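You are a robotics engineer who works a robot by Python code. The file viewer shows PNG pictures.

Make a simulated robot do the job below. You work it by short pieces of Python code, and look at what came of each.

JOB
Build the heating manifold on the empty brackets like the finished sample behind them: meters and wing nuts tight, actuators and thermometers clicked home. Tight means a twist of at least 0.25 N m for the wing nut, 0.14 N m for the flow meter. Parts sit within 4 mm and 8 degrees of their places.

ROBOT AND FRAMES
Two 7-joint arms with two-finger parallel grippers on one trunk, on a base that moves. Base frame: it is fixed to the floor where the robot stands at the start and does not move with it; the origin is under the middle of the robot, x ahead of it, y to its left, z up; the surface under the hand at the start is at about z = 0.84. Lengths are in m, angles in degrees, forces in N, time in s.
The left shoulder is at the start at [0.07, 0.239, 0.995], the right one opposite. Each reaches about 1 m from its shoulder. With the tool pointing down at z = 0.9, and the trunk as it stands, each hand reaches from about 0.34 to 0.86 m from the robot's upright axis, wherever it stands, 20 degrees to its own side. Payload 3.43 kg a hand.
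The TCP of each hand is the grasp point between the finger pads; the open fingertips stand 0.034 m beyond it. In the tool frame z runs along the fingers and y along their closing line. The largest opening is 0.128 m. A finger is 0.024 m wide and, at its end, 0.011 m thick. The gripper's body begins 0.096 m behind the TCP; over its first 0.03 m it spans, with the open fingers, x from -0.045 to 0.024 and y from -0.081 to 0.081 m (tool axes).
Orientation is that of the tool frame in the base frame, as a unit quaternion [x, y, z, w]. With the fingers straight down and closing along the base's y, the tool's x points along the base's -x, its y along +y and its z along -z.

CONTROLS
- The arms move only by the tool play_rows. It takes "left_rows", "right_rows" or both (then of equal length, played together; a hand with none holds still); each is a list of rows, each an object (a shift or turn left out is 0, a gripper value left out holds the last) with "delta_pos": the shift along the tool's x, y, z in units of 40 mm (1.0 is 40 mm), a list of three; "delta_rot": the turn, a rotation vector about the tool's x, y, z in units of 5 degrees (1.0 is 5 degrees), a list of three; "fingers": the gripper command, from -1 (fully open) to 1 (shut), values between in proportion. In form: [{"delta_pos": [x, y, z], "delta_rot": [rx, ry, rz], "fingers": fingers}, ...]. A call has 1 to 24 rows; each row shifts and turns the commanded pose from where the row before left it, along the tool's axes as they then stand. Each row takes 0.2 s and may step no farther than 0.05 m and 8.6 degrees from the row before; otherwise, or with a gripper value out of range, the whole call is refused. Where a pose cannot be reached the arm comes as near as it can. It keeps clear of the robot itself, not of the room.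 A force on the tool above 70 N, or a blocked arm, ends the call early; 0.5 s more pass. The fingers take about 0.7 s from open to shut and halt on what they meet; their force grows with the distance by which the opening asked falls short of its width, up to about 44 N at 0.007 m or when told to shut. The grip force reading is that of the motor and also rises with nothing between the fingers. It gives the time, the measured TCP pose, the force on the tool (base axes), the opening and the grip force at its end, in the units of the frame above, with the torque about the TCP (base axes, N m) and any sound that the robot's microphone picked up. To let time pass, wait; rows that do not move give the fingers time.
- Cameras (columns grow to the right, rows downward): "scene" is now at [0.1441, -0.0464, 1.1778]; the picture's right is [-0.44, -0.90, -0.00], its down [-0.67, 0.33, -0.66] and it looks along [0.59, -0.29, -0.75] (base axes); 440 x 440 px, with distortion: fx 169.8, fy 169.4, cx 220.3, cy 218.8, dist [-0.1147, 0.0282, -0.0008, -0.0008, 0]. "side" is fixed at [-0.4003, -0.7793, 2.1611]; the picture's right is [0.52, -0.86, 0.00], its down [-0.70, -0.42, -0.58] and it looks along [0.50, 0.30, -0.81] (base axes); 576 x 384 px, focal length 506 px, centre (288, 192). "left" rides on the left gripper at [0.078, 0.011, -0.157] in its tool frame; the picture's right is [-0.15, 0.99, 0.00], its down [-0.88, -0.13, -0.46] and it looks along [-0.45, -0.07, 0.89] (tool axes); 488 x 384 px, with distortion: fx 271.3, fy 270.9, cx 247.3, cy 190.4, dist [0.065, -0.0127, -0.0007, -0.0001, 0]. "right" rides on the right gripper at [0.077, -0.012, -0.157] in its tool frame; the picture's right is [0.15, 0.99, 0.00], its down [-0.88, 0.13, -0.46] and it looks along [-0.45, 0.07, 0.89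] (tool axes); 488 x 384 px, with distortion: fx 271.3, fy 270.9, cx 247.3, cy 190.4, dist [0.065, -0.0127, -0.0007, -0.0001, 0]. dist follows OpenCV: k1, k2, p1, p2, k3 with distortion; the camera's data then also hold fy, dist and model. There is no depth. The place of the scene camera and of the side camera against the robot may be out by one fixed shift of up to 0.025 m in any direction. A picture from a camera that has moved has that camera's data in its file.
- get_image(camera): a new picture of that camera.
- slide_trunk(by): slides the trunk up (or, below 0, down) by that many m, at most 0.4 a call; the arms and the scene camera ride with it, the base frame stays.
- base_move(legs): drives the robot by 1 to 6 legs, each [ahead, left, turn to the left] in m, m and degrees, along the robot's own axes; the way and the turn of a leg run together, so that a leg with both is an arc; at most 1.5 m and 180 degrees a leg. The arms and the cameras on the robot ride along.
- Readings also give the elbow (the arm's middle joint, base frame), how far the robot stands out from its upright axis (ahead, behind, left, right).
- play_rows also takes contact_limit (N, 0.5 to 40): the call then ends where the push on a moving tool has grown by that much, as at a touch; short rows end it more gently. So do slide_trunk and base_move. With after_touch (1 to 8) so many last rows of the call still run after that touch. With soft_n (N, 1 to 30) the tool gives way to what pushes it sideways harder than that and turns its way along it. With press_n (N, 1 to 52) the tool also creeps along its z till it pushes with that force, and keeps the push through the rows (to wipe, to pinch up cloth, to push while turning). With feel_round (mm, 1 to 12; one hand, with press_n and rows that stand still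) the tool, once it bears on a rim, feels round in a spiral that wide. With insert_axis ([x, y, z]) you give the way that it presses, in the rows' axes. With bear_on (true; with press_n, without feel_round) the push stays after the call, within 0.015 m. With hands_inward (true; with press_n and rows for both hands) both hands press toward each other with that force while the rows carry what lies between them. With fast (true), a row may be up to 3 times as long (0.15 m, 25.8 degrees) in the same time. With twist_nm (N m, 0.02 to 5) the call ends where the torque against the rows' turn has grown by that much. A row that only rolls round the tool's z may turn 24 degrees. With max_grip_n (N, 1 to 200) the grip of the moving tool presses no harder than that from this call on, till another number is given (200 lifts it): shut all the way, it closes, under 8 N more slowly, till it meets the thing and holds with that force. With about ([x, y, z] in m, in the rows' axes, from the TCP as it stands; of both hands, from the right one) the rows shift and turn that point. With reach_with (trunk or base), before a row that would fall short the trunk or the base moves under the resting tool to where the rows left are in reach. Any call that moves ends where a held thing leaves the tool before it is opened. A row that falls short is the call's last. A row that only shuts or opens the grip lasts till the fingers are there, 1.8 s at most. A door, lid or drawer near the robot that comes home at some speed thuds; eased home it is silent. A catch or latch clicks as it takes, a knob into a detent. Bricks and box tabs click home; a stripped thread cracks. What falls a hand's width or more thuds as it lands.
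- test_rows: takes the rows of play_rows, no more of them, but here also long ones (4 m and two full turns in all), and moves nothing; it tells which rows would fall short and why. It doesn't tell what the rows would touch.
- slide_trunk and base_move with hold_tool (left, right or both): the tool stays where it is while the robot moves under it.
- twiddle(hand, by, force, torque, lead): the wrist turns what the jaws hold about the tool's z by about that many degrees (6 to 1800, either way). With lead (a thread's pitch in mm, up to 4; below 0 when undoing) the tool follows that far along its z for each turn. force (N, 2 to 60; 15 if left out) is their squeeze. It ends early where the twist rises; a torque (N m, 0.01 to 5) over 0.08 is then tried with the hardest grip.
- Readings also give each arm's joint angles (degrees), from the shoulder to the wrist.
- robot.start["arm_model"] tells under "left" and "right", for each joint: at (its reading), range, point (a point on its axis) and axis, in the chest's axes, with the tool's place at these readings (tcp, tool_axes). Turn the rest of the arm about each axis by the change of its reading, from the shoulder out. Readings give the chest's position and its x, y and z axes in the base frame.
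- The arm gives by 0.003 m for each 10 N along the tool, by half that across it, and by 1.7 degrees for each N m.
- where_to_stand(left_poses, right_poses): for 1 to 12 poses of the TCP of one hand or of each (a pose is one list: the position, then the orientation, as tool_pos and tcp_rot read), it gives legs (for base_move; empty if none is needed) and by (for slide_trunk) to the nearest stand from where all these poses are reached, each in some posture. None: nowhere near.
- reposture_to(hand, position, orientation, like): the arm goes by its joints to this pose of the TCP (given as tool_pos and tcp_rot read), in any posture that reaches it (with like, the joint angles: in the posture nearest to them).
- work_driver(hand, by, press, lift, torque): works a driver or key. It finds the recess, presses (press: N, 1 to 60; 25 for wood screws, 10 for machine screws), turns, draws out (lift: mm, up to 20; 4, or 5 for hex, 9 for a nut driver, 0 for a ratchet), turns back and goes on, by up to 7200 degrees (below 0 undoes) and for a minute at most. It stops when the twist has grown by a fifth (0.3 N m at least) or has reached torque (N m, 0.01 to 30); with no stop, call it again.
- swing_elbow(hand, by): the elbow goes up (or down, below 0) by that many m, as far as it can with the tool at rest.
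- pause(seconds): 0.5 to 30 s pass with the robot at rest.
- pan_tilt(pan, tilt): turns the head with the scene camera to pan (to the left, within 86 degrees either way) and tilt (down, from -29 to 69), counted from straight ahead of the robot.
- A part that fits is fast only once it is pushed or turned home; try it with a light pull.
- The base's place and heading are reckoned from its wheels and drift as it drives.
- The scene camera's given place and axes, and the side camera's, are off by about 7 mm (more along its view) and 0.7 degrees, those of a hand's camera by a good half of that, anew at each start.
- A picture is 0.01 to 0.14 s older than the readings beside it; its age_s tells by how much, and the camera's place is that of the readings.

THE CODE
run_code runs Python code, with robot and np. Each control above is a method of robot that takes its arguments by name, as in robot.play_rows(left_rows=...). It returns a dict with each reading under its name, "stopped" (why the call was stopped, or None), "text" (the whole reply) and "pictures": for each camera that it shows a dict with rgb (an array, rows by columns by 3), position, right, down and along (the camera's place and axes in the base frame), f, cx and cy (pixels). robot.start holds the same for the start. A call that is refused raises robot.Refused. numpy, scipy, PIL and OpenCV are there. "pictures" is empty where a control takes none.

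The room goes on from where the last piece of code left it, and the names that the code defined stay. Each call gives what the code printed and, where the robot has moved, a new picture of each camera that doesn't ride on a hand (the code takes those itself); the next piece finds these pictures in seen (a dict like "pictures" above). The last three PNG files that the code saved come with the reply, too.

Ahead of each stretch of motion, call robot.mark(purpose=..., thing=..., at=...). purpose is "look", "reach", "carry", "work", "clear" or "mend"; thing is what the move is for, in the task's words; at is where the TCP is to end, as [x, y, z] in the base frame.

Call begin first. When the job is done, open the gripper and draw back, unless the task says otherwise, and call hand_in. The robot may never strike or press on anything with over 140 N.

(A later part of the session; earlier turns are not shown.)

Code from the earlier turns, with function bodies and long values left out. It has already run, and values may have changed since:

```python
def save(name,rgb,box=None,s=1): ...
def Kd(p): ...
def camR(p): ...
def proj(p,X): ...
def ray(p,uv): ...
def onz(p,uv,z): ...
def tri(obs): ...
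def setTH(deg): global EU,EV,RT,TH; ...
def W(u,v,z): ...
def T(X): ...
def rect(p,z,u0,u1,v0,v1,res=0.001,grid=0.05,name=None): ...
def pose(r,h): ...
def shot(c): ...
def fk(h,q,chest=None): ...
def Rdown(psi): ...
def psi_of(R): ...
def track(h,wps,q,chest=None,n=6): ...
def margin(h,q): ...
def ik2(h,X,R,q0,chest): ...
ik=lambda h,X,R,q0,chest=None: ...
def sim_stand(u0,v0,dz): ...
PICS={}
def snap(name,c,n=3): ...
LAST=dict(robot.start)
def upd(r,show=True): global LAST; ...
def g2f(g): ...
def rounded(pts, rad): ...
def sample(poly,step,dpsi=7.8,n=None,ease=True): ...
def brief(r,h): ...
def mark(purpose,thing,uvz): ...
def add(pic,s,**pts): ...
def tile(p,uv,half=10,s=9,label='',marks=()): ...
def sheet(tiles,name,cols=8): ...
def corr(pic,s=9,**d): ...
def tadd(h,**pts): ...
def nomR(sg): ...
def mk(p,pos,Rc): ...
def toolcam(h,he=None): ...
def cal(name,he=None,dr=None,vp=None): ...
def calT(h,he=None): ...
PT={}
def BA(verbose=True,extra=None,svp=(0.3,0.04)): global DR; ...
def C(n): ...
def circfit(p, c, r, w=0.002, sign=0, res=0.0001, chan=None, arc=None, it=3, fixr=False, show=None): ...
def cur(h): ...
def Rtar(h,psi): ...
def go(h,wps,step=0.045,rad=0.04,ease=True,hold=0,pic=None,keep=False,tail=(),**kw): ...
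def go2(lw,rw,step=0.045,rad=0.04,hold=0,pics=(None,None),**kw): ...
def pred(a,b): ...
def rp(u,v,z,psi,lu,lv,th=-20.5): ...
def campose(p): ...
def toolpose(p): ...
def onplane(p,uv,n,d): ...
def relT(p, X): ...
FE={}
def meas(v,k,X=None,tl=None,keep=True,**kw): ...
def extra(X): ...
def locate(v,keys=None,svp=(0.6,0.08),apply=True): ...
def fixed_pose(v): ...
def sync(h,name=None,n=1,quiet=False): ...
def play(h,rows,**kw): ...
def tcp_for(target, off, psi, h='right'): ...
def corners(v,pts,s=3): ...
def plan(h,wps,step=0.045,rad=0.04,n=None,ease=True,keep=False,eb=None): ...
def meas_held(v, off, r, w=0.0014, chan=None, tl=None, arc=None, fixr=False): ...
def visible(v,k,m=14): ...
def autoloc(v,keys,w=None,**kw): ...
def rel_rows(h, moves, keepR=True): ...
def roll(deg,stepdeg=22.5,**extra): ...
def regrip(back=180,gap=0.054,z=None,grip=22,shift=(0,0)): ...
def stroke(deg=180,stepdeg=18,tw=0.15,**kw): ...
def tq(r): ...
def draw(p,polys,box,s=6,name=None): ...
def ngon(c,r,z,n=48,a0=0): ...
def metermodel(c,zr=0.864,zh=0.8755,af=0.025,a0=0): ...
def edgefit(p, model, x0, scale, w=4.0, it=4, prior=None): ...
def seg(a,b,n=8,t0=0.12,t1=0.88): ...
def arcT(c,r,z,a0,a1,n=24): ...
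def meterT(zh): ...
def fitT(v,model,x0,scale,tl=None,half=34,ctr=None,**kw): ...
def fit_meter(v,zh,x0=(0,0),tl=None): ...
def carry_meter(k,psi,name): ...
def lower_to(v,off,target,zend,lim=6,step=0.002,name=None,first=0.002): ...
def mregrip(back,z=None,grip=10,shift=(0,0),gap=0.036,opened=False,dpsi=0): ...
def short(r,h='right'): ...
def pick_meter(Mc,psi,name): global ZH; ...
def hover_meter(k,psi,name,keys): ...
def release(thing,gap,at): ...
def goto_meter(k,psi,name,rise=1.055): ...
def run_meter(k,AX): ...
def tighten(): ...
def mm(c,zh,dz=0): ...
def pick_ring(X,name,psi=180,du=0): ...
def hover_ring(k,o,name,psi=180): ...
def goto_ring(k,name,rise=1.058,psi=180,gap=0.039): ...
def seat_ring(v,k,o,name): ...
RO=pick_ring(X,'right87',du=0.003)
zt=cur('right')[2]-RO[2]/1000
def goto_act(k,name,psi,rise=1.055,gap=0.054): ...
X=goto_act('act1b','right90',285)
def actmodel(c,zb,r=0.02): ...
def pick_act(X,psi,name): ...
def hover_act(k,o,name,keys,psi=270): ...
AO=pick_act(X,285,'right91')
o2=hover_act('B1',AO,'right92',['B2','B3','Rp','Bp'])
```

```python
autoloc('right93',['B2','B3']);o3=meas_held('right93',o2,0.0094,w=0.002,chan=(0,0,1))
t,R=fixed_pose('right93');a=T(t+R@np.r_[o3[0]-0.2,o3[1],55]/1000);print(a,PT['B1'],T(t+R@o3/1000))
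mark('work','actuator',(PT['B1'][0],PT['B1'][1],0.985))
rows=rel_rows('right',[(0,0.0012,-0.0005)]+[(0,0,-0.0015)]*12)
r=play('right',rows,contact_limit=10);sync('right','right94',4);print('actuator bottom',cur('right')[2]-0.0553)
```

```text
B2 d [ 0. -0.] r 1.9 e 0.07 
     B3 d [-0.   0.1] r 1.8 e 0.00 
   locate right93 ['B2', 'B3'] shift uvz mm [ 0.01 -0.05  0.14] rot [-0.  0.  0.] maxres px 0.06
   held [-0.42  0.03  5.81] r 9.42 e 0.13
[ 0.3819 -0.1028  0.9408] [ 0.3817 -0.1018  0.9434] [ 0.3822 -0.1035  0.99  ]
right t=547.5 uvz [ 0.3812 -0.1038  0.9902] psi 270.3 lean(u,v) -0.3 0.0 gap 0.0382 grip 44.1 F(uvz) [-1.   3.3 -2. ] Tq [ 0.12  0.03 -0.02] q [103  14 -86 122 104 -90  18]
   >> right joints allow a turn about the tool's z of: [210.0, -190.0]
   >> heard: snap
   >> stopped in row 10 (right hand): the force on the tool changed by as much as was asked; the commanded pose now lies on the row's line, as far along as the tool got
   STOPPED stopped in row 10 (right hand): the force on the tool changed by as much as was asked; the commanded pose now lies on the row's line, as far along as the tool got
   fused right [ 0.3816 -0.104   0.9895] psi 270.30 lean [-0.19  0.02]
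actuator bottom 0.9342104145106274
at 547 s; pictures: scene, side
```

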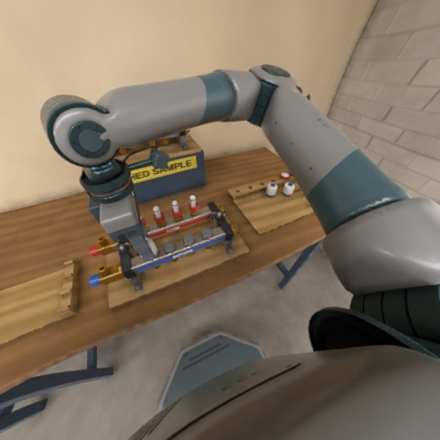

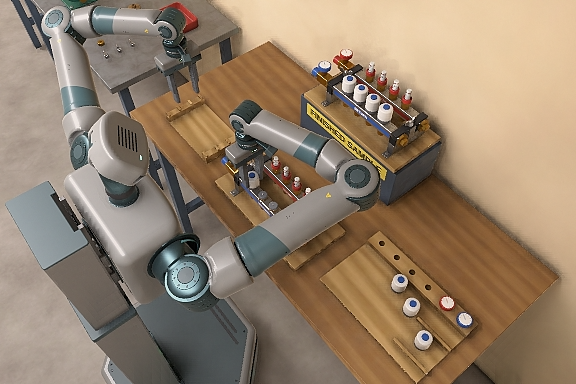

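```python
print({k:np.round(v,4).tolist() for k,v in PT.items()})
print(FE)
print(cur('right'))
```

```text
{'LBfar': [0.5054, -0.0401, 0.8595], 'LBnear': [0.349, -0.04, 0.8595], 'RBfar': [0.5059, -0.3105, 0.8596], 'act1': [0.5115, -0.4888, 0.8965], 'b1': [0.4723, 0.3301, 0.9166], 'b3': [0.4723, 0.2295, 0.9166], 'b4': [0.4724, 0.1801, 0.9166], 'boardFL': [0.527, 0.04, 0.8514], 'boardFR': [0.5272, -0.3646, 0.8514], 'hole1': [0.4457, -0.5362, 0.8516], 'm1': [0.5775, -0.4657, 0.9147], 'm2': [0.5777, -0.5258, 0.9146], 'm3': [0.5772, -0.5855, 0.9147], 'r4': [0.3824, 0.1797, 0.9114], 'ring1': [0.4015, -0.466, 0.858], 'ring2': [0.4036, -0.5155, 0.8581], 'sLs': [0.718, -0.0401, 1.0207], 'sRs': [0.7195, -0.3111, 1.0207], 'studL': [0.4274, -0.0404, 0.9466], 'studR': [0.4278, -0.311, 0.9466], 'wing1': [0.6577, -0.4785, 0.8493], 'wing2': [0.6817, -0.6165, 0.8493], 'b2': [0.4723, 0.2798, 0.9166], 'r1': [0.3818, 0.3289, 0.9114], 'r2': [0.382, 0.2792, 0.9114], 'r3': [0.3822, 0.2292, 0.9114], 'RBnear': [0.3493, -0.3104, 0.8596], 'act2': [0.5198, -0.5892, 0.8965], 'act3': [0.4941, -0.6577, 0.8965], 'boardNR': [0.3282, -0.3649, 0.8514], 'hole2': [0.401, -0.6372, 0.8566], 'm4': [0.5774, -0.6457, 0.9146], 'thR': [0.5771, -0.7113, 0.877], 'R1': [0.4724, -0.1002, 0.9367], 'R2': [0.4724, -0.1503, 0.9367], 'B1': [0.3817, -0.1018, 0.9434], 'B2': [0.3818, -0.1519, 0.9434], 'B3': [0.3819, -0.2021, 0.9434], 'R3': [0.4724, -0.2004, 0.9366], 'Rp': [0.4718, 0.0089, 0.948], 'act1b': [0.4963, -0.5505, 0.8965], 'boardNL': [0.3276, 0.04, 0.8514], 'R4': [0.4723, -0.2504, 0.9367], 'B4': [0.382, -0.2521, 0.9434], 'Bp': [0.3816, 0.0072, 0.948], 'ring3': [0.441, -0.6765, 0.858], 'ring4': [0.51, -0.7297, 0.858], 'act4': [0.4518, -0.7398, 0.896]}
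{'R1': (0.0086, 0.002, (0, 0.3, 1)), 'B1': (0.0019, 0.0014, (-1, 0, 0)), 'R2': (0.0086, 0.002, (0, 0.3, 1)), 'B2': (0.0019, 0.0014, (-1, 0, 0)), 'R3': (0.0086, 0.002, (0, 0.3, 1)), 'B3': (0.0019, 0.0014, (-1, 0, 0)), 'R4': (0.0086, 0.002, (0, 0.3, 1)), 'B4': (0.0019, 0.0014, (-1, 0, 0)), 'Rp': (0.0052, 0.002, (1, 0, 0.5)), 'Bp': (0.0052, 0.002, (1, 0, 0.5)), 'hole2': (0.005, 0.0014, None), 'act2': (0.0095, 0.002, (0, 0, 1)), 'act3': (0.0095, 0.002, (0, 0, 1)), 'ring3': (0.0082, 0.002, (1, 0.5, 0)), 'ring1': (0.0082, 0.002, (1, 0.5, 0)), 'ring2': (0.0082, 0.002, (1, 0.5, 0)), 'ring4': (0.0082, 0.002, (1, 0.5, 0)), 'act1b': (0.0095, 0.002, (0, 0, 1)), 'act4': (0.0095, 0.002, (0, 0, 1)), 'wing1': (0.004, 0.0015, (1, 0, 0)), 'wing2': (0.004, 0.0015, (1, 0, 0))}
[  0.3816  -0.104    0.9895 270.3008]
at 547 s; pictures: none, as the robot has not moved
```

```python
p=snap('right95','right',3);save('a.png',p['rgb'],s=2)
p=snap('scene95','scene',3);save('b.png',p['rgb'],s=2.2)
p=snap('side95','side',3);save('c.png',p['rgb'],s=2)
```

```text
at 547 s; pictures: a.png, b.png, c.png
```

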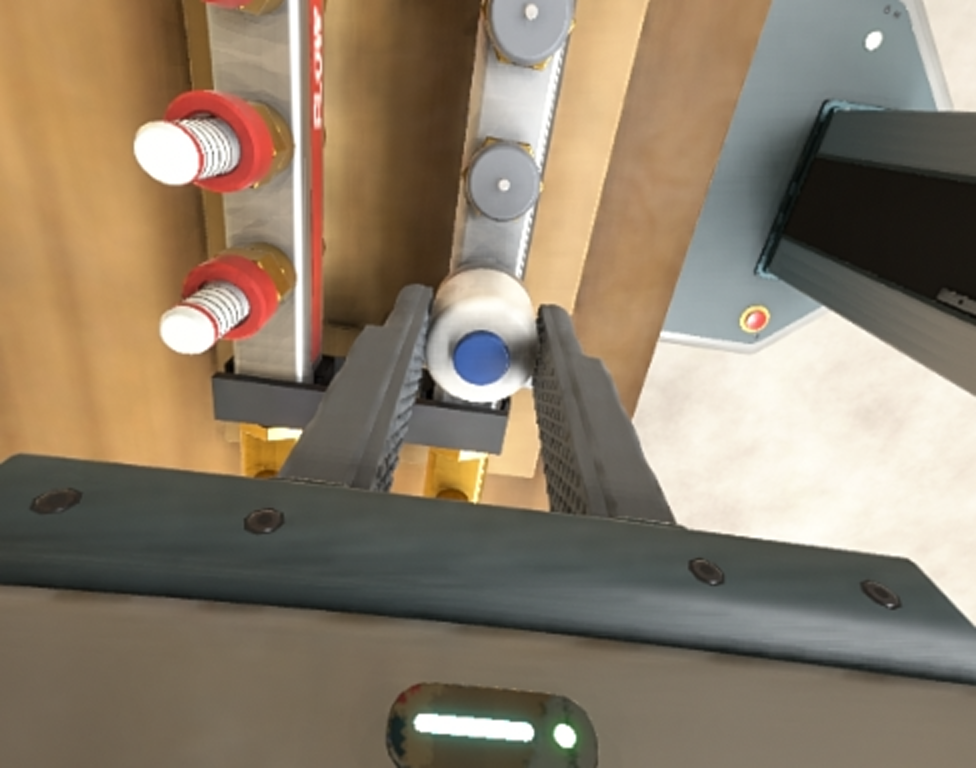

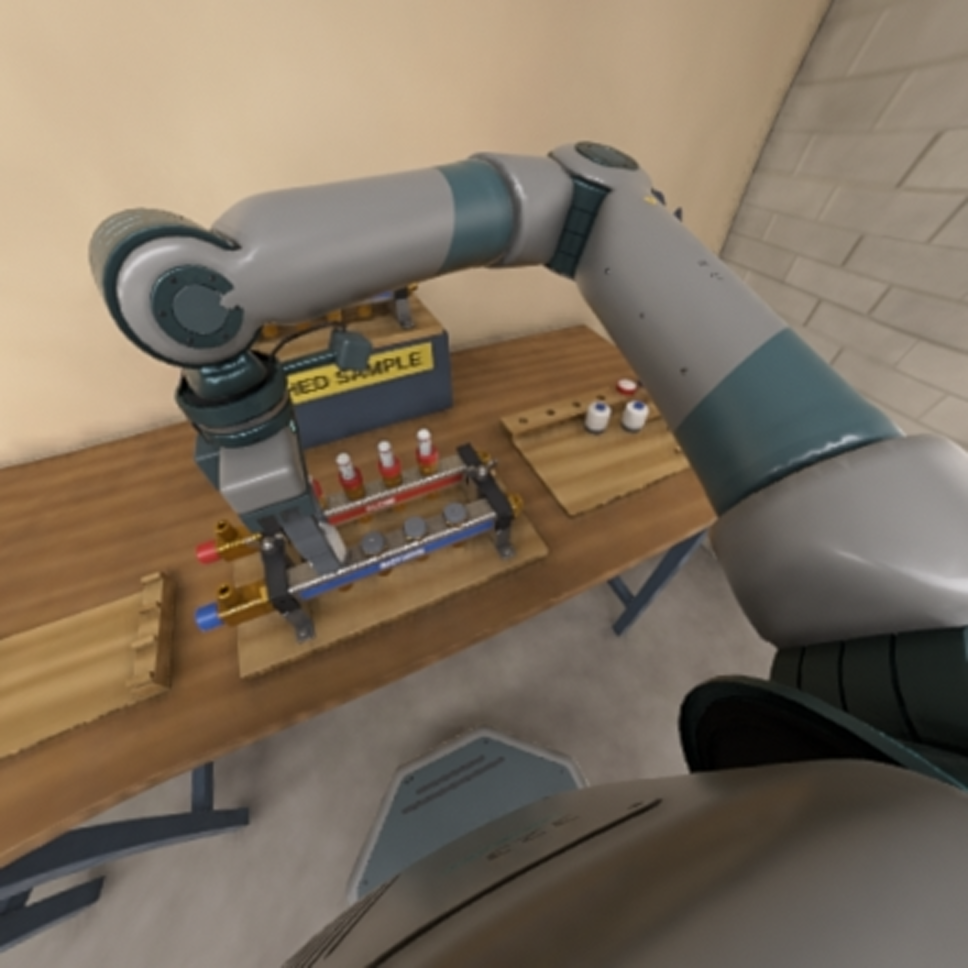

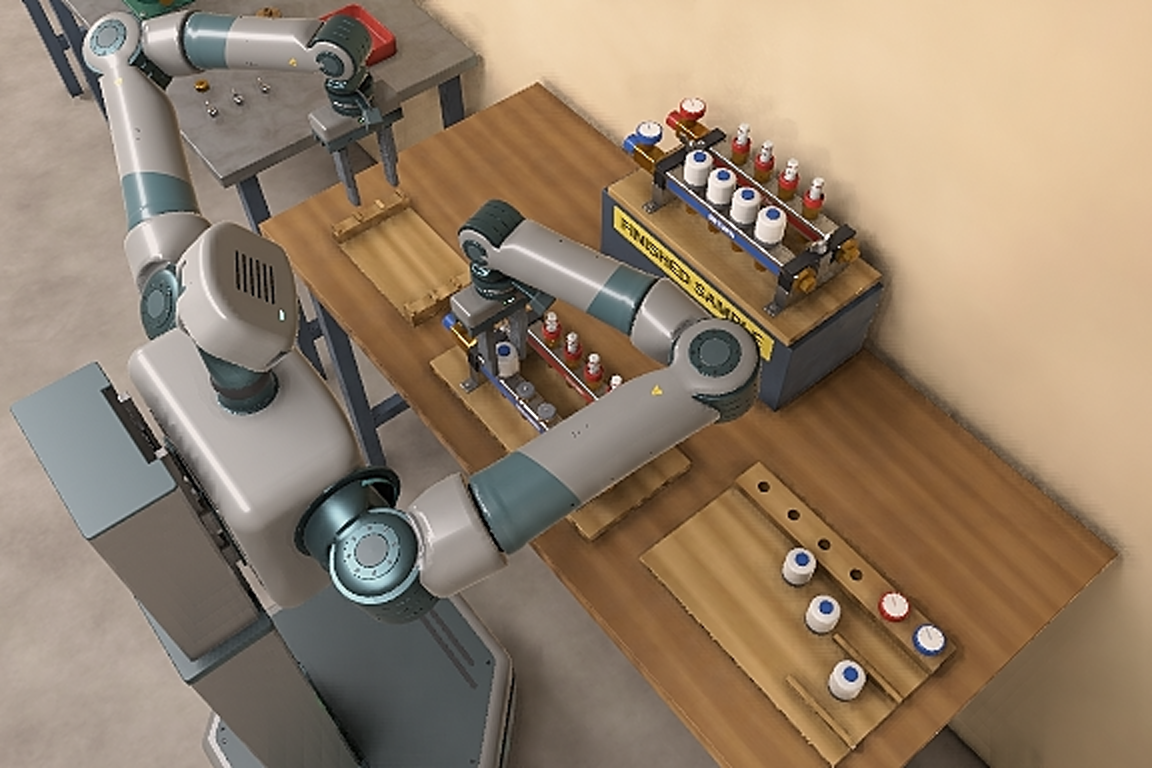

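```python
c=cur('right');mark('work','actuator',(c[0],c[1],c[2]-0.001))
r=play('right',rel_rows('right',[(0,0,-0.001)]*4),contact_limit=10);sync('right',quiet=True)
o=meas_held('right95',(0,0,6),0.0094,w=0.003,chan=(0,0,1))
print(r['text'])
```

```text
right t=549.1 uvz [ 0.3813 -0.1037  0.9902] psi 270.3 lean(u,v) -0.2 -0.1 gap 0.0382 grip 44.2 F(uvz) [-3.8  0.9  0.1] Tq [ 0.08  0.02 -0.01] q [103  14 -86 122 104 -90  18]
   >> right joints allow a turn about the tool's z of: [210.0, -190.0]
   >> stopped in row 4 (right hand): the force on the tool changed by as much as was asked; the commanded pose now lies on the row's line, as far along as the tool got
   STOPPED stopped in row 4 (right hand): the force on the tool changed by as much as was asked; the commanded pose now lies on the row's line, as far along as the tool got
   held [-0.66  0.07  6.  ] r 9.42 e 0.12
clock: 549.1
left_tool_pos: [0.4613, 0.1074, 1.0537]
left_tcp_rot: [-0.57, 0.822, -0.003, -0.003]
left_ft_force: [-0.3, -0.7, 0.1]
left_ft_torque: [-0.03, -0.01, -0.02]
left_finger_gap: 0.0596
left_gripper_force: 0.1
left_joint angles: [134.6, 70.7, -112.8, 126.2, -67.2, 97.2, -35.7]
left_elbow: [0.3424, 0.4198, 1.236]
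right_tool_pos: [0.3208, -0.2307, 0.9902]
right_tcp_rot: [-0.572, 0.82, 0.001, -0.002]
right_ft_force: [-3.2, 2.2, 0.1]
right_ft_torque: [0.08, -0.01, -0.01]
right_finger_gap: 0.0382
right_gripper_force: 44.2
right_joint angles: [102.8, 14.3, -85.6, 122.1, 104.5, -89.7, 17.8]
right_elbow: [0.2715, -0.568, 1.2203]
right joints allow a turn about the tool's z of: [210.0, -190.0]
trunk travel left (down, up): [-0.604, 0.336]
robot x, y, heading: [-0.0674, -0.1048, -20.6]
stands out: [0.562, 0.299, 0.715, 0.381]
chest position: [-0.0643, -0.102, 1.1237]
chest axes: [[0.936, -0.3519, -0.003], [0.3519, 0.936, -0.0017], [0.0034, 0.0006, 1.0]]
head pan, tilt: [-26.0, 48.4]
stopped in row 4 (right hand): the force on the tool changed by as much as was asked; the commanded pose now lies on the row's line, as far along as the tool got
at 549 s; pictures: scene, side
```

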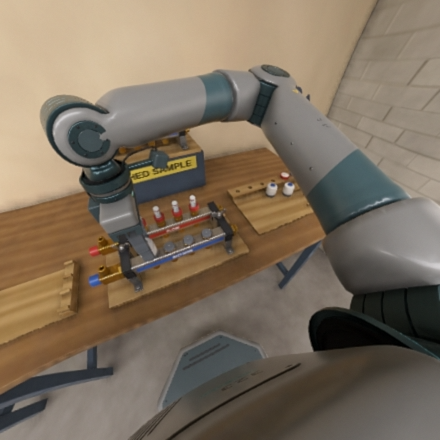

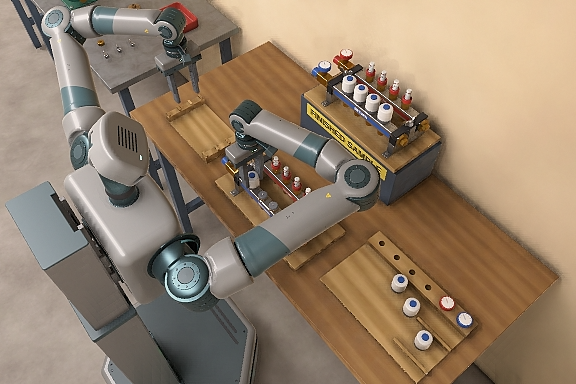

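```python
c=cur('right');mark('work','actuator',(c[0],c[1],c[2]+0.001))
r=play('right',rel_rows('right',[(0,0,0.001)]*4),contact_limit=5);sync('right',quiet=True)
```

```text
right t=550.4 uvz [ 0.3812 -0.1038  0.9902] psi 270.3 lean(u,v) -0.3 0.0 gap 0.0382 grip 43.9 F(uvz) [-1.8  4.  -1.7] Tq [ 0.09  0.02 -0.01] q [103  14 -86 122 104 -90  18]
   >> right joints allow a turn about the tool's z of: [210.0, -190.0]
   >> stopped in row 4 (right hand): the force on the tool changed by as much as was asked; the commanded pose now lies on the row's line, as far along as the tool got
   STOPPED stopped in row 4 (right hand): the force on the tool changed by as much as was asked; the commanded pose now lies on the row's line, as far along as the tool got
at 550 s; pictures: scene, side
```

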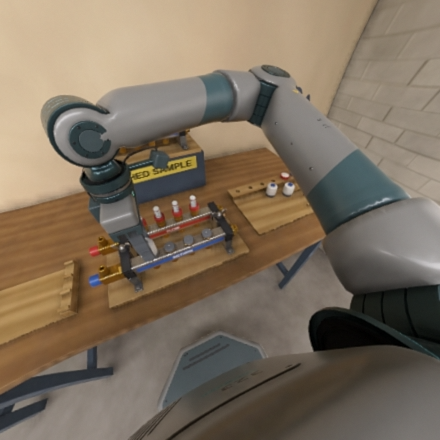

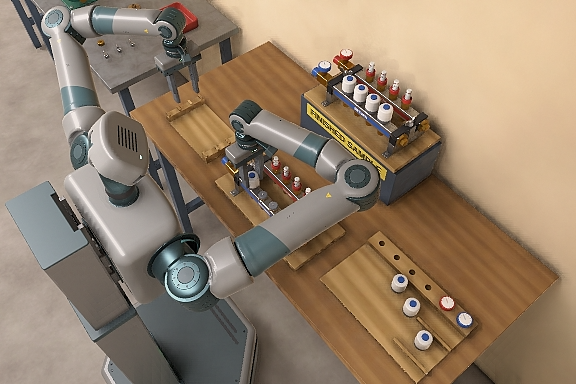

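```python
c=cur('right');release('actuator',0.052,(c[0],c[1],1.05))
X=goto_act('act2','right96',270)
```

```text
t=551 [ 0.3834 -0.1048  0.9899] psi 270.3 gap 0.0520 grip 0 F [-0.2 -0.4  0.6] Tq [-0.02 -0.04  0.04] q67 [-89.8, 17.7] []
right t=555.6 uvz [ 0.5172 -0.589   0.9432] psi 269.7 lean(u,v) -0.2 -0.1 gap 0.0535 grip 0.1 F(uvz) [ 0.2 -0.2  0. ] Tq [-0.   -0.05  0.01] q [ 90  70 -82 104  92 -98 -55]
   >> right joints allow a turn about the tool's z of: [220.0, -110.0]
   fused right [ 0.5174 -0.5883  0.9431] psi 269.78 lean [-0.14 -0.08]
   right96 act2 [ 0.5192 -0.5886  0.8965] r 9.4 e 0.12 d [-0.5  0.5]
at 556 s; pictures: scene, side, c.png, b.png
```

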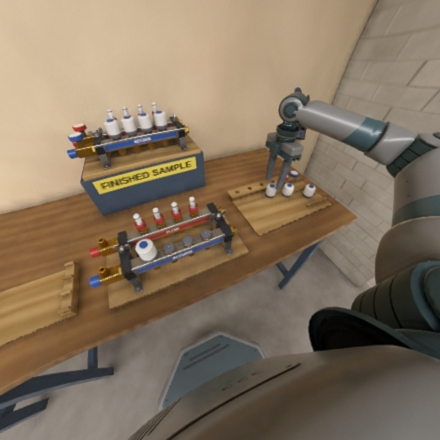

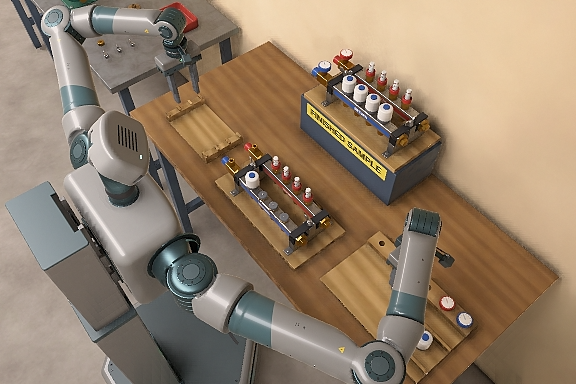

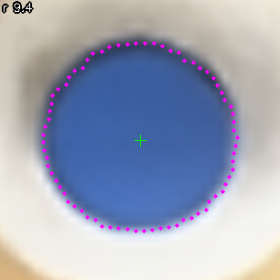

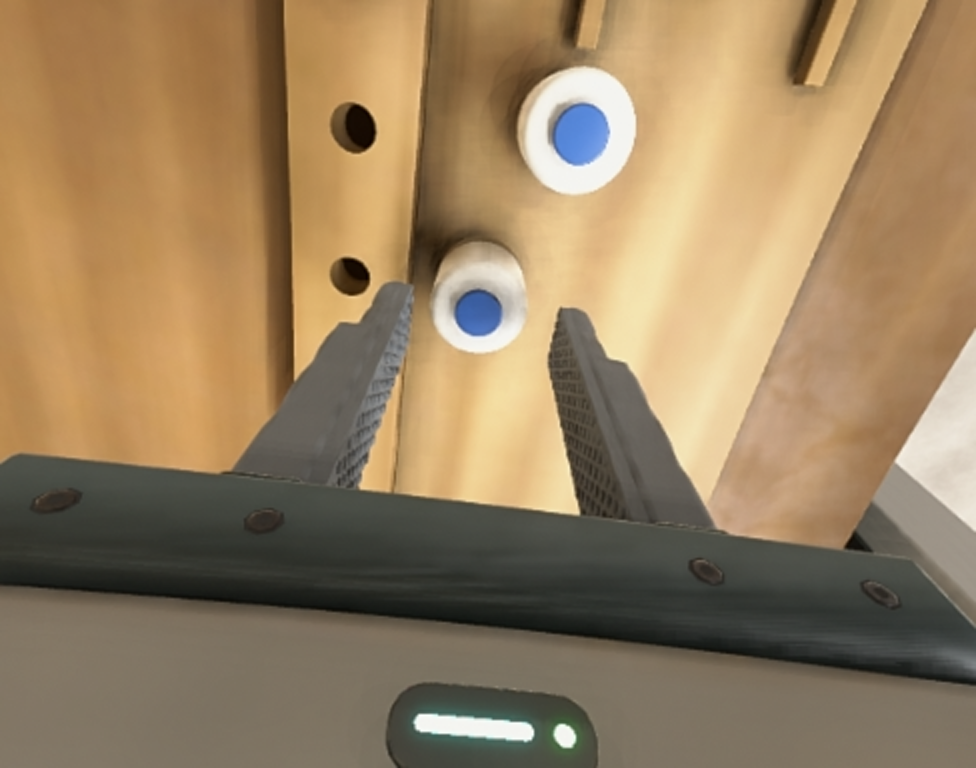

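```python
AO=pick_act(X,270,'right97')
o2=hover_act('B2',AO,'right98',['B3','B4'])
```

```text
right t=557.8 uvz [ 0.5192 -0.5877  0.9047] psi 269.7 lean(u,v) -0.1 -0.1 gap 0.0383 grip 44.1 F(uvz) [ 1.2  0.7 -0.3] Tq [-0.    0.01 -0.02] q [ 86  70 -83 104  89 -94 -56]
   >> left_mean force: [-0.18, -0.12, 0.16]
   >> right_mean force: [0.05, -0.31, -0.28]
   >> right joints allow a turn about the tool's z of: [220.0, -110.0]
   fused right [ 0.5194 -0.5882  0.9042] psi 269.77 lean [-0.04 -0.04]
   held [-0.39  0.09  7.72] r 9.44 e 0.12
right t=562.3 uvz [ 0.3794 -0.1545  1.0118] psi 270.3 lean(u,v) 0.4 -0.0 gap 0.0383 grip 44.1 F(uvz) [-0.1 -0.  -1.4] Tq [-0.01 -0.05  0.01] q [103  22 -83 127 107 -92  16]
   >> right joints allow a turn about the tool's z of: [210.0, -190.0]
   fused right [ 0.3797 -0.155   1.0118] psi 270.32 lean [0.33 0.09]
   held [-0.47  0.06  7.72] r 9.44 e 0.12
     B3 d [-0.7 -0. ] r 1.8 e 0.10 
     B4 d [-0.7 -0.2] r 1.8 e 0.09 
   locate right98 ['B3', 'B4'] shift uvz mm [ 0.64  0.12 -0.23] rot [ 0.   -0.01  0.01] maxres px 0.10
   actuator at [ 0.3806 -0.1543  0.9565] valve [ 0.3818 -0.1519  0.9434]
at 562 s; pictures: scene, side, a.png, b.png
```

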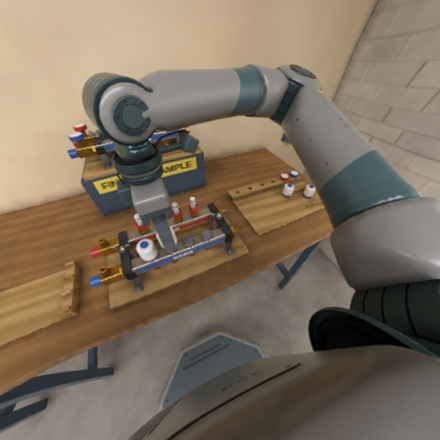

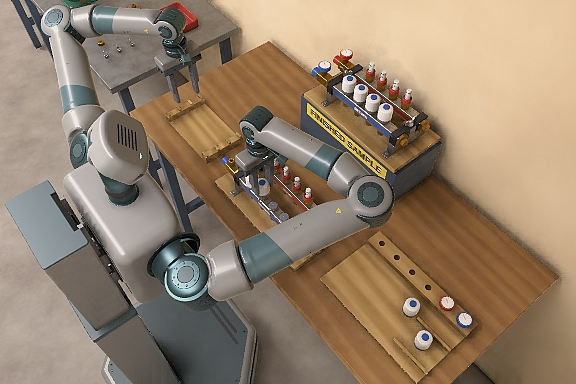

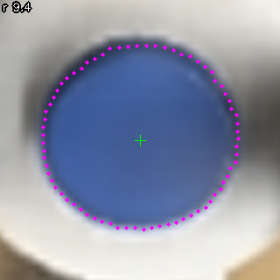

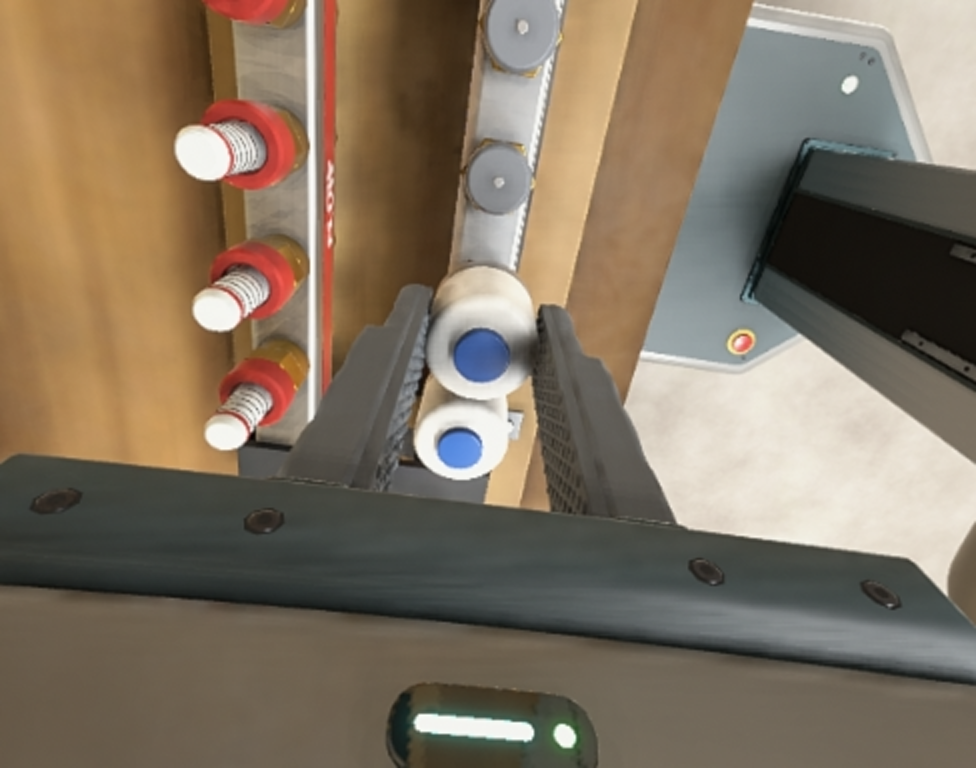

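```python
mark('work','actuator',(PT['B2'][0],PT['B2'][1],0.9915))
r=lower_to('right98',np.r_[o2[0]-0.2,o2[1],57],PT['B2'],0.982,lim=12,step=0.002,name='right99',first=0.003)
save('b.png',PICS['right99']['rgb'],s=2)
```

```text
correction mm [1.2 2.2]
right t=565.6 uvz [ 0.3806 -0.1529  0.9907] psi 270.1 lean(u,v) 0.1 -0.1 gap 0.0383 grip 44.0 F(uvz) [ 4.7 -2.7  0.1] Tq [-0.07  0.08  0.02] q [101  21 -84 128 104 -91  17]
   >> right joints allow a turn about the tool's z of: [160.0, -190.0]
   >> heard: snap
   >> stopped in row 14 (right hand): the force on the tool changed by as much as was asked; the commanded pose now lies on the row's line, as far along as the tool got
   STOPPED stopped in row 14 (right hand): the force on the tool changed by as much as was asked; the commanded pose now lies on the row's line, as far along as the tool got
   fused right [ 0.3814 -0.1525  0.9906] psi 270.18 lean [ 0.11 -0.  ]
at 566 s; pictures: scene, side, b.png
```

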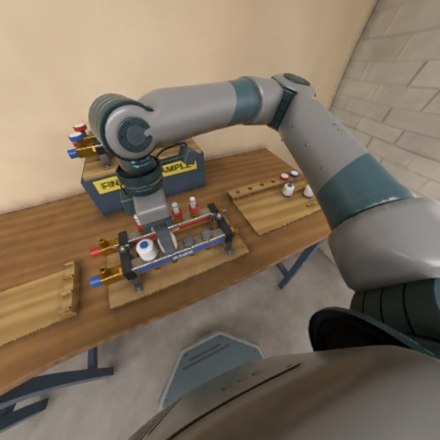

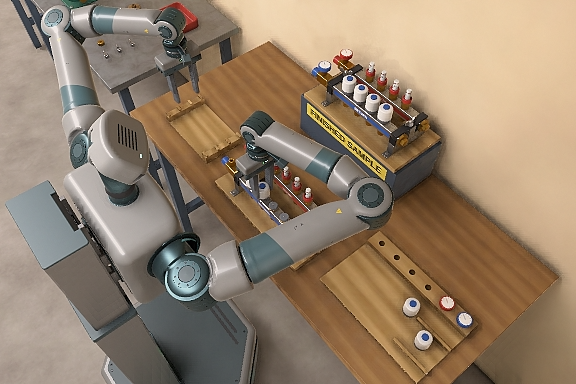

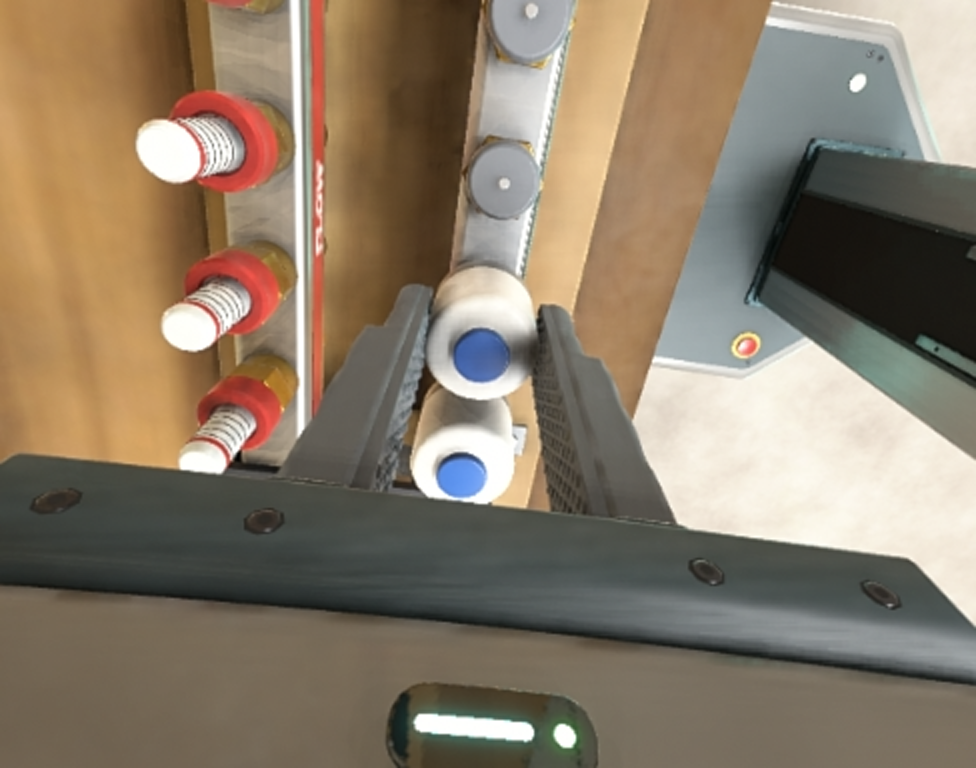

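```python
def pull_check(thing,lim=5,n=4):
    c=cur('right');mark('work',thing,(c[0],c[1],c[2]+0.001))
    r=play('right',rel_rows('right',[(0,0,0.001)]*n),contact_limit=lim);sync('right',quiet=True)
    c2=cur('right');ok=bool(r.get('stopped')) and c2[2]-c[2]<0.0015
    print('   pull: rose mm %.1f'%((c2[2]-c[2])*1000),'holds' if ok else 'CHECK');return ok
if pull_check('actuator'):
    c=cur('right');release('actuator',0.052,(c[0],c[1],1.05))
    X=goto_act('act3','right100',270)
```

```text
right t=566.7 uvz [ 0.3806 -0.1529  0.9907] psi 270.1 lean(u,v) 0.1 -0.1 gap 0.0383 grip 44.0 F(uvz) [ 1.5 -1.1  0. ] Tq [-0.05  0.11  0.03] q [101  21 -84 128 104 -91  17]
   >> right joints allow a turn about the tool's z of: [160.0, -190.0]
   >> stopped in row 3 (right hand): the force on the tool changed by as much as was asked; the commanded pose now lies on the row's line, as far along as the tool got
   STOPPED stopped in row 3 (right hand): the force on the tool changed by as much as was asked; the commanded pose now lies on the row's line, as far along as the tool got
   pull: rose mm 0.0 holds
  t=567 [ 0.3798 -0.1511  0.9919] psi 270.3 gap 0.0525 grip 0 F [-0.3 -0.5 -0.1] Tq [0.   0.   0.01] q67 [-91.4, 16.7] []
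right t=571.8 uvz [ 0.4942 -0.6594  0.9434] psi 270.0 lean(u,v) 0.1 0.2 gap 0.0544 grip 0.1 F(uvz) [0.5 0.4 0.4] Tq [ 0.03 -0.02  0.01] q [ 88  76 -79 101  91 -98 -66]
   >> right joints allow a turn about the tool's z of: [230.0, -100.0]
   fused right [ 0.4942 -0.6596  0.9439] psi 270.00 lean [0.07 0.18]
   right100 act3 [ 0.4939 -0.6578  0.8965] r 9.4 e 0.16 d [-0.2 -0.1]
at 572 s; pictures: scene, side, c.png, b.png
```

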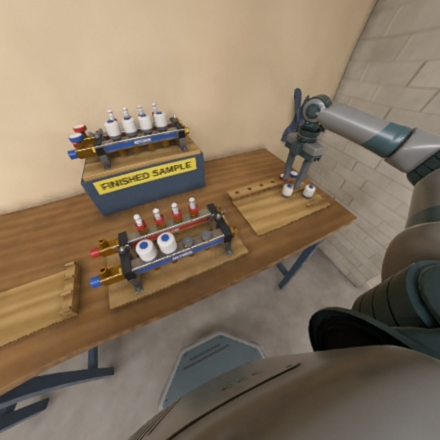

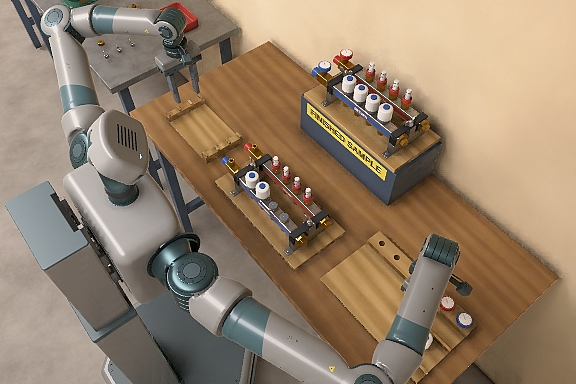

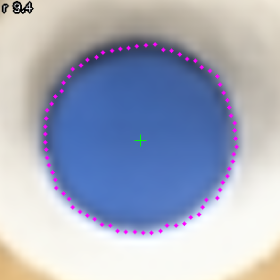

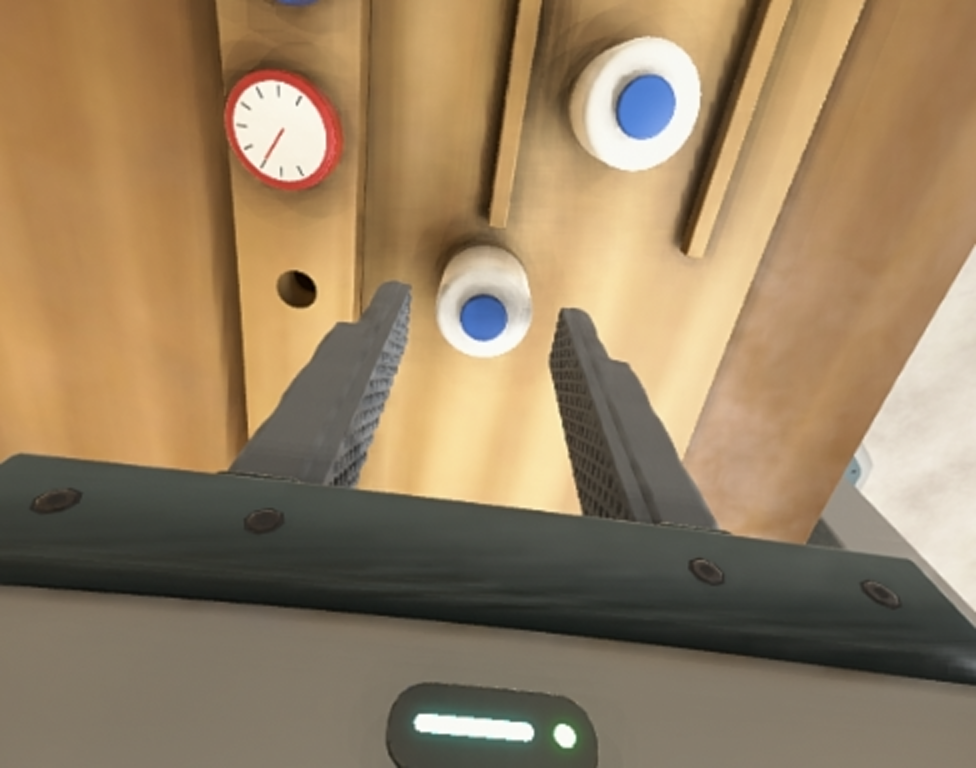

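```python
AO=pick_act(X,270,'right101')
o2=hover_act('B3',AO,'right102',['B4'])
```

```text
right t=574.1 uvz [ 0.4927 -0.6576  0.9025] psi 270.1 lean(u,v) 0.1 -0.1 gap 0.0383 grip 43.8 F(uvz) [ 0.7 -0.2  0.3] Tq [-0.    0.03 -0.02] q [ 84  77 -80 102  89 -94 -65]
   >> left_mean force: [0.13, 0.04, -0.2]
   >> right_mean force: [-0.03, -0.03, 0.21]
   >> right joints allow a turn about the tool's z of: [230.0, -100.0]
   fused right [ 0.493  -0.6573  0.9026] psi 270.05 lean [0.1  0.01]
   held [ 1.16 -0.01  6.09] r 9.53 e 0.17
right t=578.4 uvz [ 0.3825 -0.199   1.0104] psi 270.1 lean(u,v) -0.1 -0.2 gap 0.0383 grip 43.6 F(uvz) [ 0.1  0.8 -1.8] Tq [-0.04 -0.01 -0.02] q [103  28 -82 130 108 -93  13]
   >> right joints allow a turn about the tool's z of: [210.0, -190.0]
   fused right [ 0.3827 -0.1985  1.0102] psi 270.02 lean [-0.09 -0.1 ]
   held [0.98 0.11 6.09] r 9.47 e 0.10
     B4 d [-0.2 -0.5] r 1.9 e 0.05 
   locate right102 ['B4'] shift uvz mm [0.14 0.46 0.04] rot [ 0. -0.  0.] maxres px 0.05
   actuator at [ 0.3826 -0.1991  0.9553] valve [ 0.3819 -0.2021  0.9434]
at 578 s; pictures: scene, side, a.png, b.png
```

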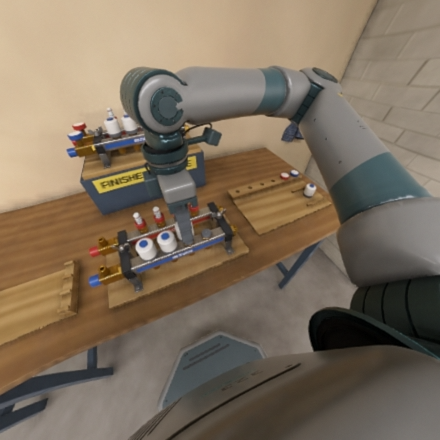

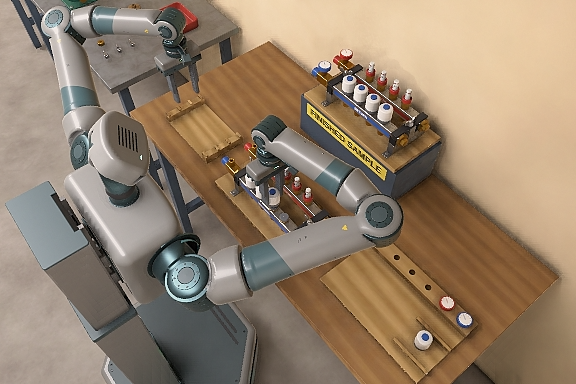

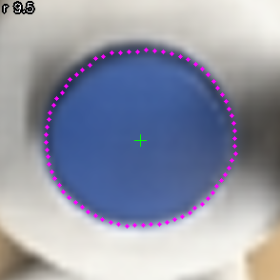

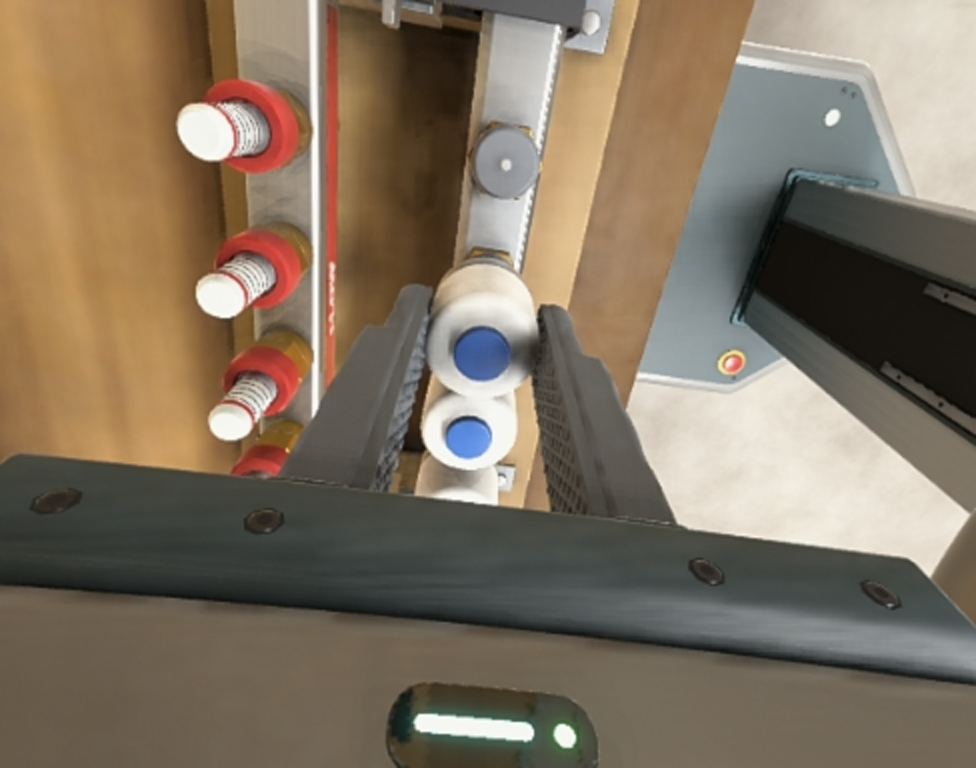

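```python
mark('work','actuator',(PT['B3'][0],PT['B3'][1],0.990))
r=lower_to('right102',np.r_[o2[0]-0.2,o2[1],55],PT['B3'],0.980,lim=12,step=0.002,name='right103',first=0.003)
save('b.png',PICS['right103']['rgb'],s=2)
```

```text
correction mm [-0.7 -3.2]
right t=581.1 uvz [ 0.3813 -0.2031  0.9979] psi 270.0 lean(u,v) -0.2 -0.0 gap 0.0383 grip 44.2 F(uvz) [0.7 0.1 0.2] Tq [-0.02 -0.02  0.01] q [102  29 -83 131 106 -93  13]
   >> right joints allow a turn about the tool's z of: [200.0, -190.0]
   >> stopped in row 11 (right hand): the force on the tool changed by as much as was asked; the commanded pose now lies on the row's line, as far along as the tool got
   STOPPED stopped in row 11 (right hand): the force on the tool changed by as much as was asked; the commanded pose now lies on the row's line, as far along as the tool got
   fused right [ 0.3824 -0.2039  0.9984] psi 270.02 lean [-0.2  -0.12]
at 581 s; pictures: scene, side, b.png
```

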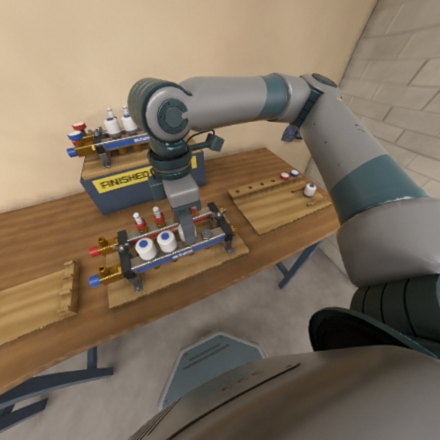

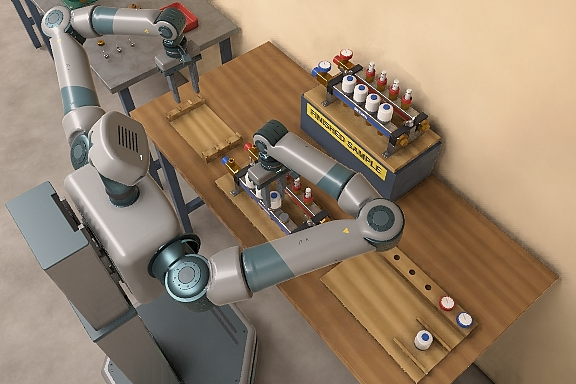

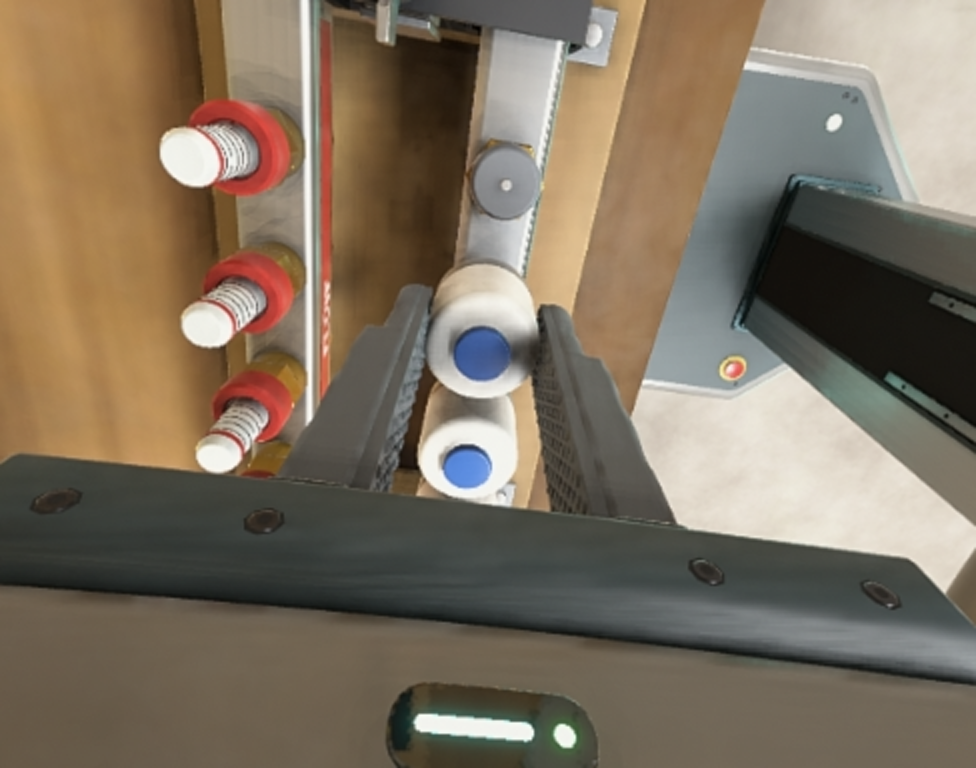

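```python
o3=meas_held('right103',o2,0.0094,w=0.002,chan=(0,0,1))
autoloc('right103',['B4']);t,R=fixed_pose('right103');print(T(t),'actuator at',T(t+R@np.r_[o3[0]-0.2,o3[1],55]/1000),'valve',PT['B3'])
```

```text
held [0.99 0.08 6.09] r 9.48 e 0.11
     B4 d [-1.2 -0.2] r 1.8 e 0.01 
   locate right103 ['B4'] shift uvz mm [ 1.14  0.21 -0.03] rot [-0.   -0.01  0.01] maxres px 0.11
[ 0.3836 -0.2037  0.9984] actuator at [ 0.3833 -0.2046  0.9434] valve [ 0.3819 -0.2021  0.9434]
at 581 s; pictures: none, as the robot has not moved
```

```python
mark('work','actuator',(PT['B3'][0],PT['B3'][1],0.990))
rows=rel_rows('right',[(-0.0011,0.0019,0.0008),(0,0,0)]+[(0,0,-0.0018)]*10)
r=play('right',rows,contact_limit=12);sync('right','right104',4)
o3=meas_held('right104',o2,0.0094,w=0.002,chan=(0,0,1))
autoloc('right104',['B4']);t,R=fixed_pose('right104');print(T(t),'actuator at',T(t+R@np.r_[o3[0]-0.2,o3[1],55]/1000),'valve',PT['B3'])
```

```text
right t=584.0 uvz [ 0.3811 -0.2029  0.9902] psi 270.0 lean(u,v) -0.1 0.1 gap 0.0383 grip 44.8 F(uvz) [-2.   0.1 -0.6] Tq [ 0.06  0.01 -0.01] q [101  29 -84 131 105 -92  13]
   >> right joints allow a turn about the tool's z of: [200.0, -190.0]
   >> heard: snap
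   >> stopped in row 12 (right hand): the force on the tool changed by as much as was asked; the commanded pose now lies on the row's line, as far along as the tool got
   STOPPED stopped in row 12 (right hand): the force on the tool changed by as much as was asked; the commanded pose now lies on the row's line, as far along as the tool got
   fused right [ 0.3817 -0.2027  0.9895] psi 269.99 lean [-0.12  0.04]
   held [1.   0.1  6.09] r 9.48 e 0.10
     B4 d [-0.5 -1.4] r 1.8 e 0.00 
   locate right104 ['B4'] shift uvz mm [0.42 1.28 0.12] rot [ 0.01 -0.    0.  ] maxres px 0.10
[ 0.3821 -0.2014  0.9896] actuator at [ 0.3819 -0.2022  0.9346] valve [ 0.3819 -0.2021  0.9434]
at 584 s; pictures: scene, side
```

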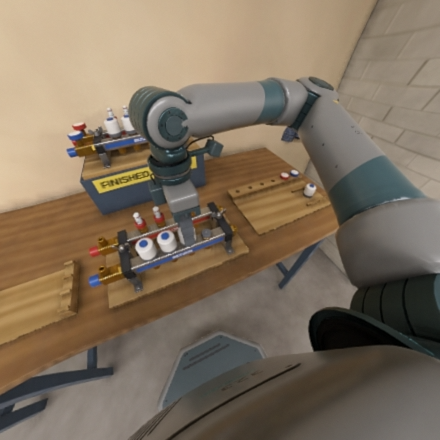

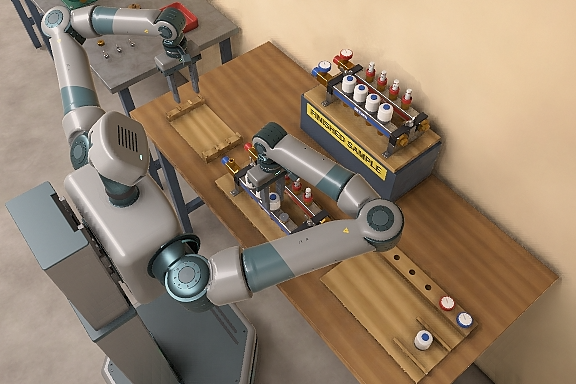

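```python
FE['A2']=FE['A3']=FE['A4']=FE['A1']=(0.0095,0.002,(0,0,1))
for v in ['right102','right103','right104']:
    try: meas(v,'A2',X=np.array([0.3818,-0.1519,0.9835]),keep=False,w=0.003)
    except Exception as e: print(v,e)
if pull_check('actuator'):
    c=cur('right');release('actuator',0.052,(c[0],c[1],1.05))
    X=goto_act('act4','right105',270)
```

```text
right102 A2 [ 0.3817 -0.1527  0.9835] r 9.5 e 0.19 d [-0.1 -0.8]
   right103 A2 [ 0.3806 -0.1523  0.9835] r 9.5 e 0.19 d [-1.2 -0.4]
   right104 A2 [ 0.3816 -0.1534  0.9835] r 9.5 e 0.18 d [-0.2 -1.5]
right t=585.3 uvz [ 0.3811 -0.2029  0.9902] psi 270.0 lean(u,v) -0.1 0.1 gap 0.0383 grip 43.6 F(uvz) [-2.2 -0.1 -1.5] Tq [ 0.05 -0.03 -0.01] q [101  29 -84 131 105 -92  13]
   >> right joints allow a turn about the tool's z of: [200.0, -190.0]
   >> stopped in row 4 (right hand): the force on the tool changed by as much as was asked; the commanded pose now lies on the row's line, as far along as the tool got
   STOPPED stopped in row 4 (right hand): the force on the tool changed by as much as was asked; the commanded pose now lies on the row's line, as far along as the tool got
   pull: rose mm -0.0 holds
  t=586 [ 0.382  -0.2017  0.9896] psi 270.0 gap 0.0518 grip 0 F [ 0.  0. -1.] Tq [-0.02  0.02  0.02] q67 [-92.4, 13.1] []
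right t=590.4 uvz [ 0.4517 -0.7374  0.9446] psi 270.1 lean(u,v) -0.2 -0.0 gap 0.0536 grip 0.1 F(uvz) [ 0.4 -0.5  0.5] Tq [-0.02  0.02 -0.01] q [ 87  84 -78  98  91 -99 -77]
   >> right joints allow a turn about the tool's z of: [240.0, -90.0]
   fused right [ 0.4513 -0.7377  0.9449] psi 270.13 lean [-0.13 -0.07]
   right105 act4 [ 0.4518 -0.739   0.896 ] r 9.4 e 0.18 d [0.  0.9]
at 590 s; pictures: scene, side, c.png, b.png
```

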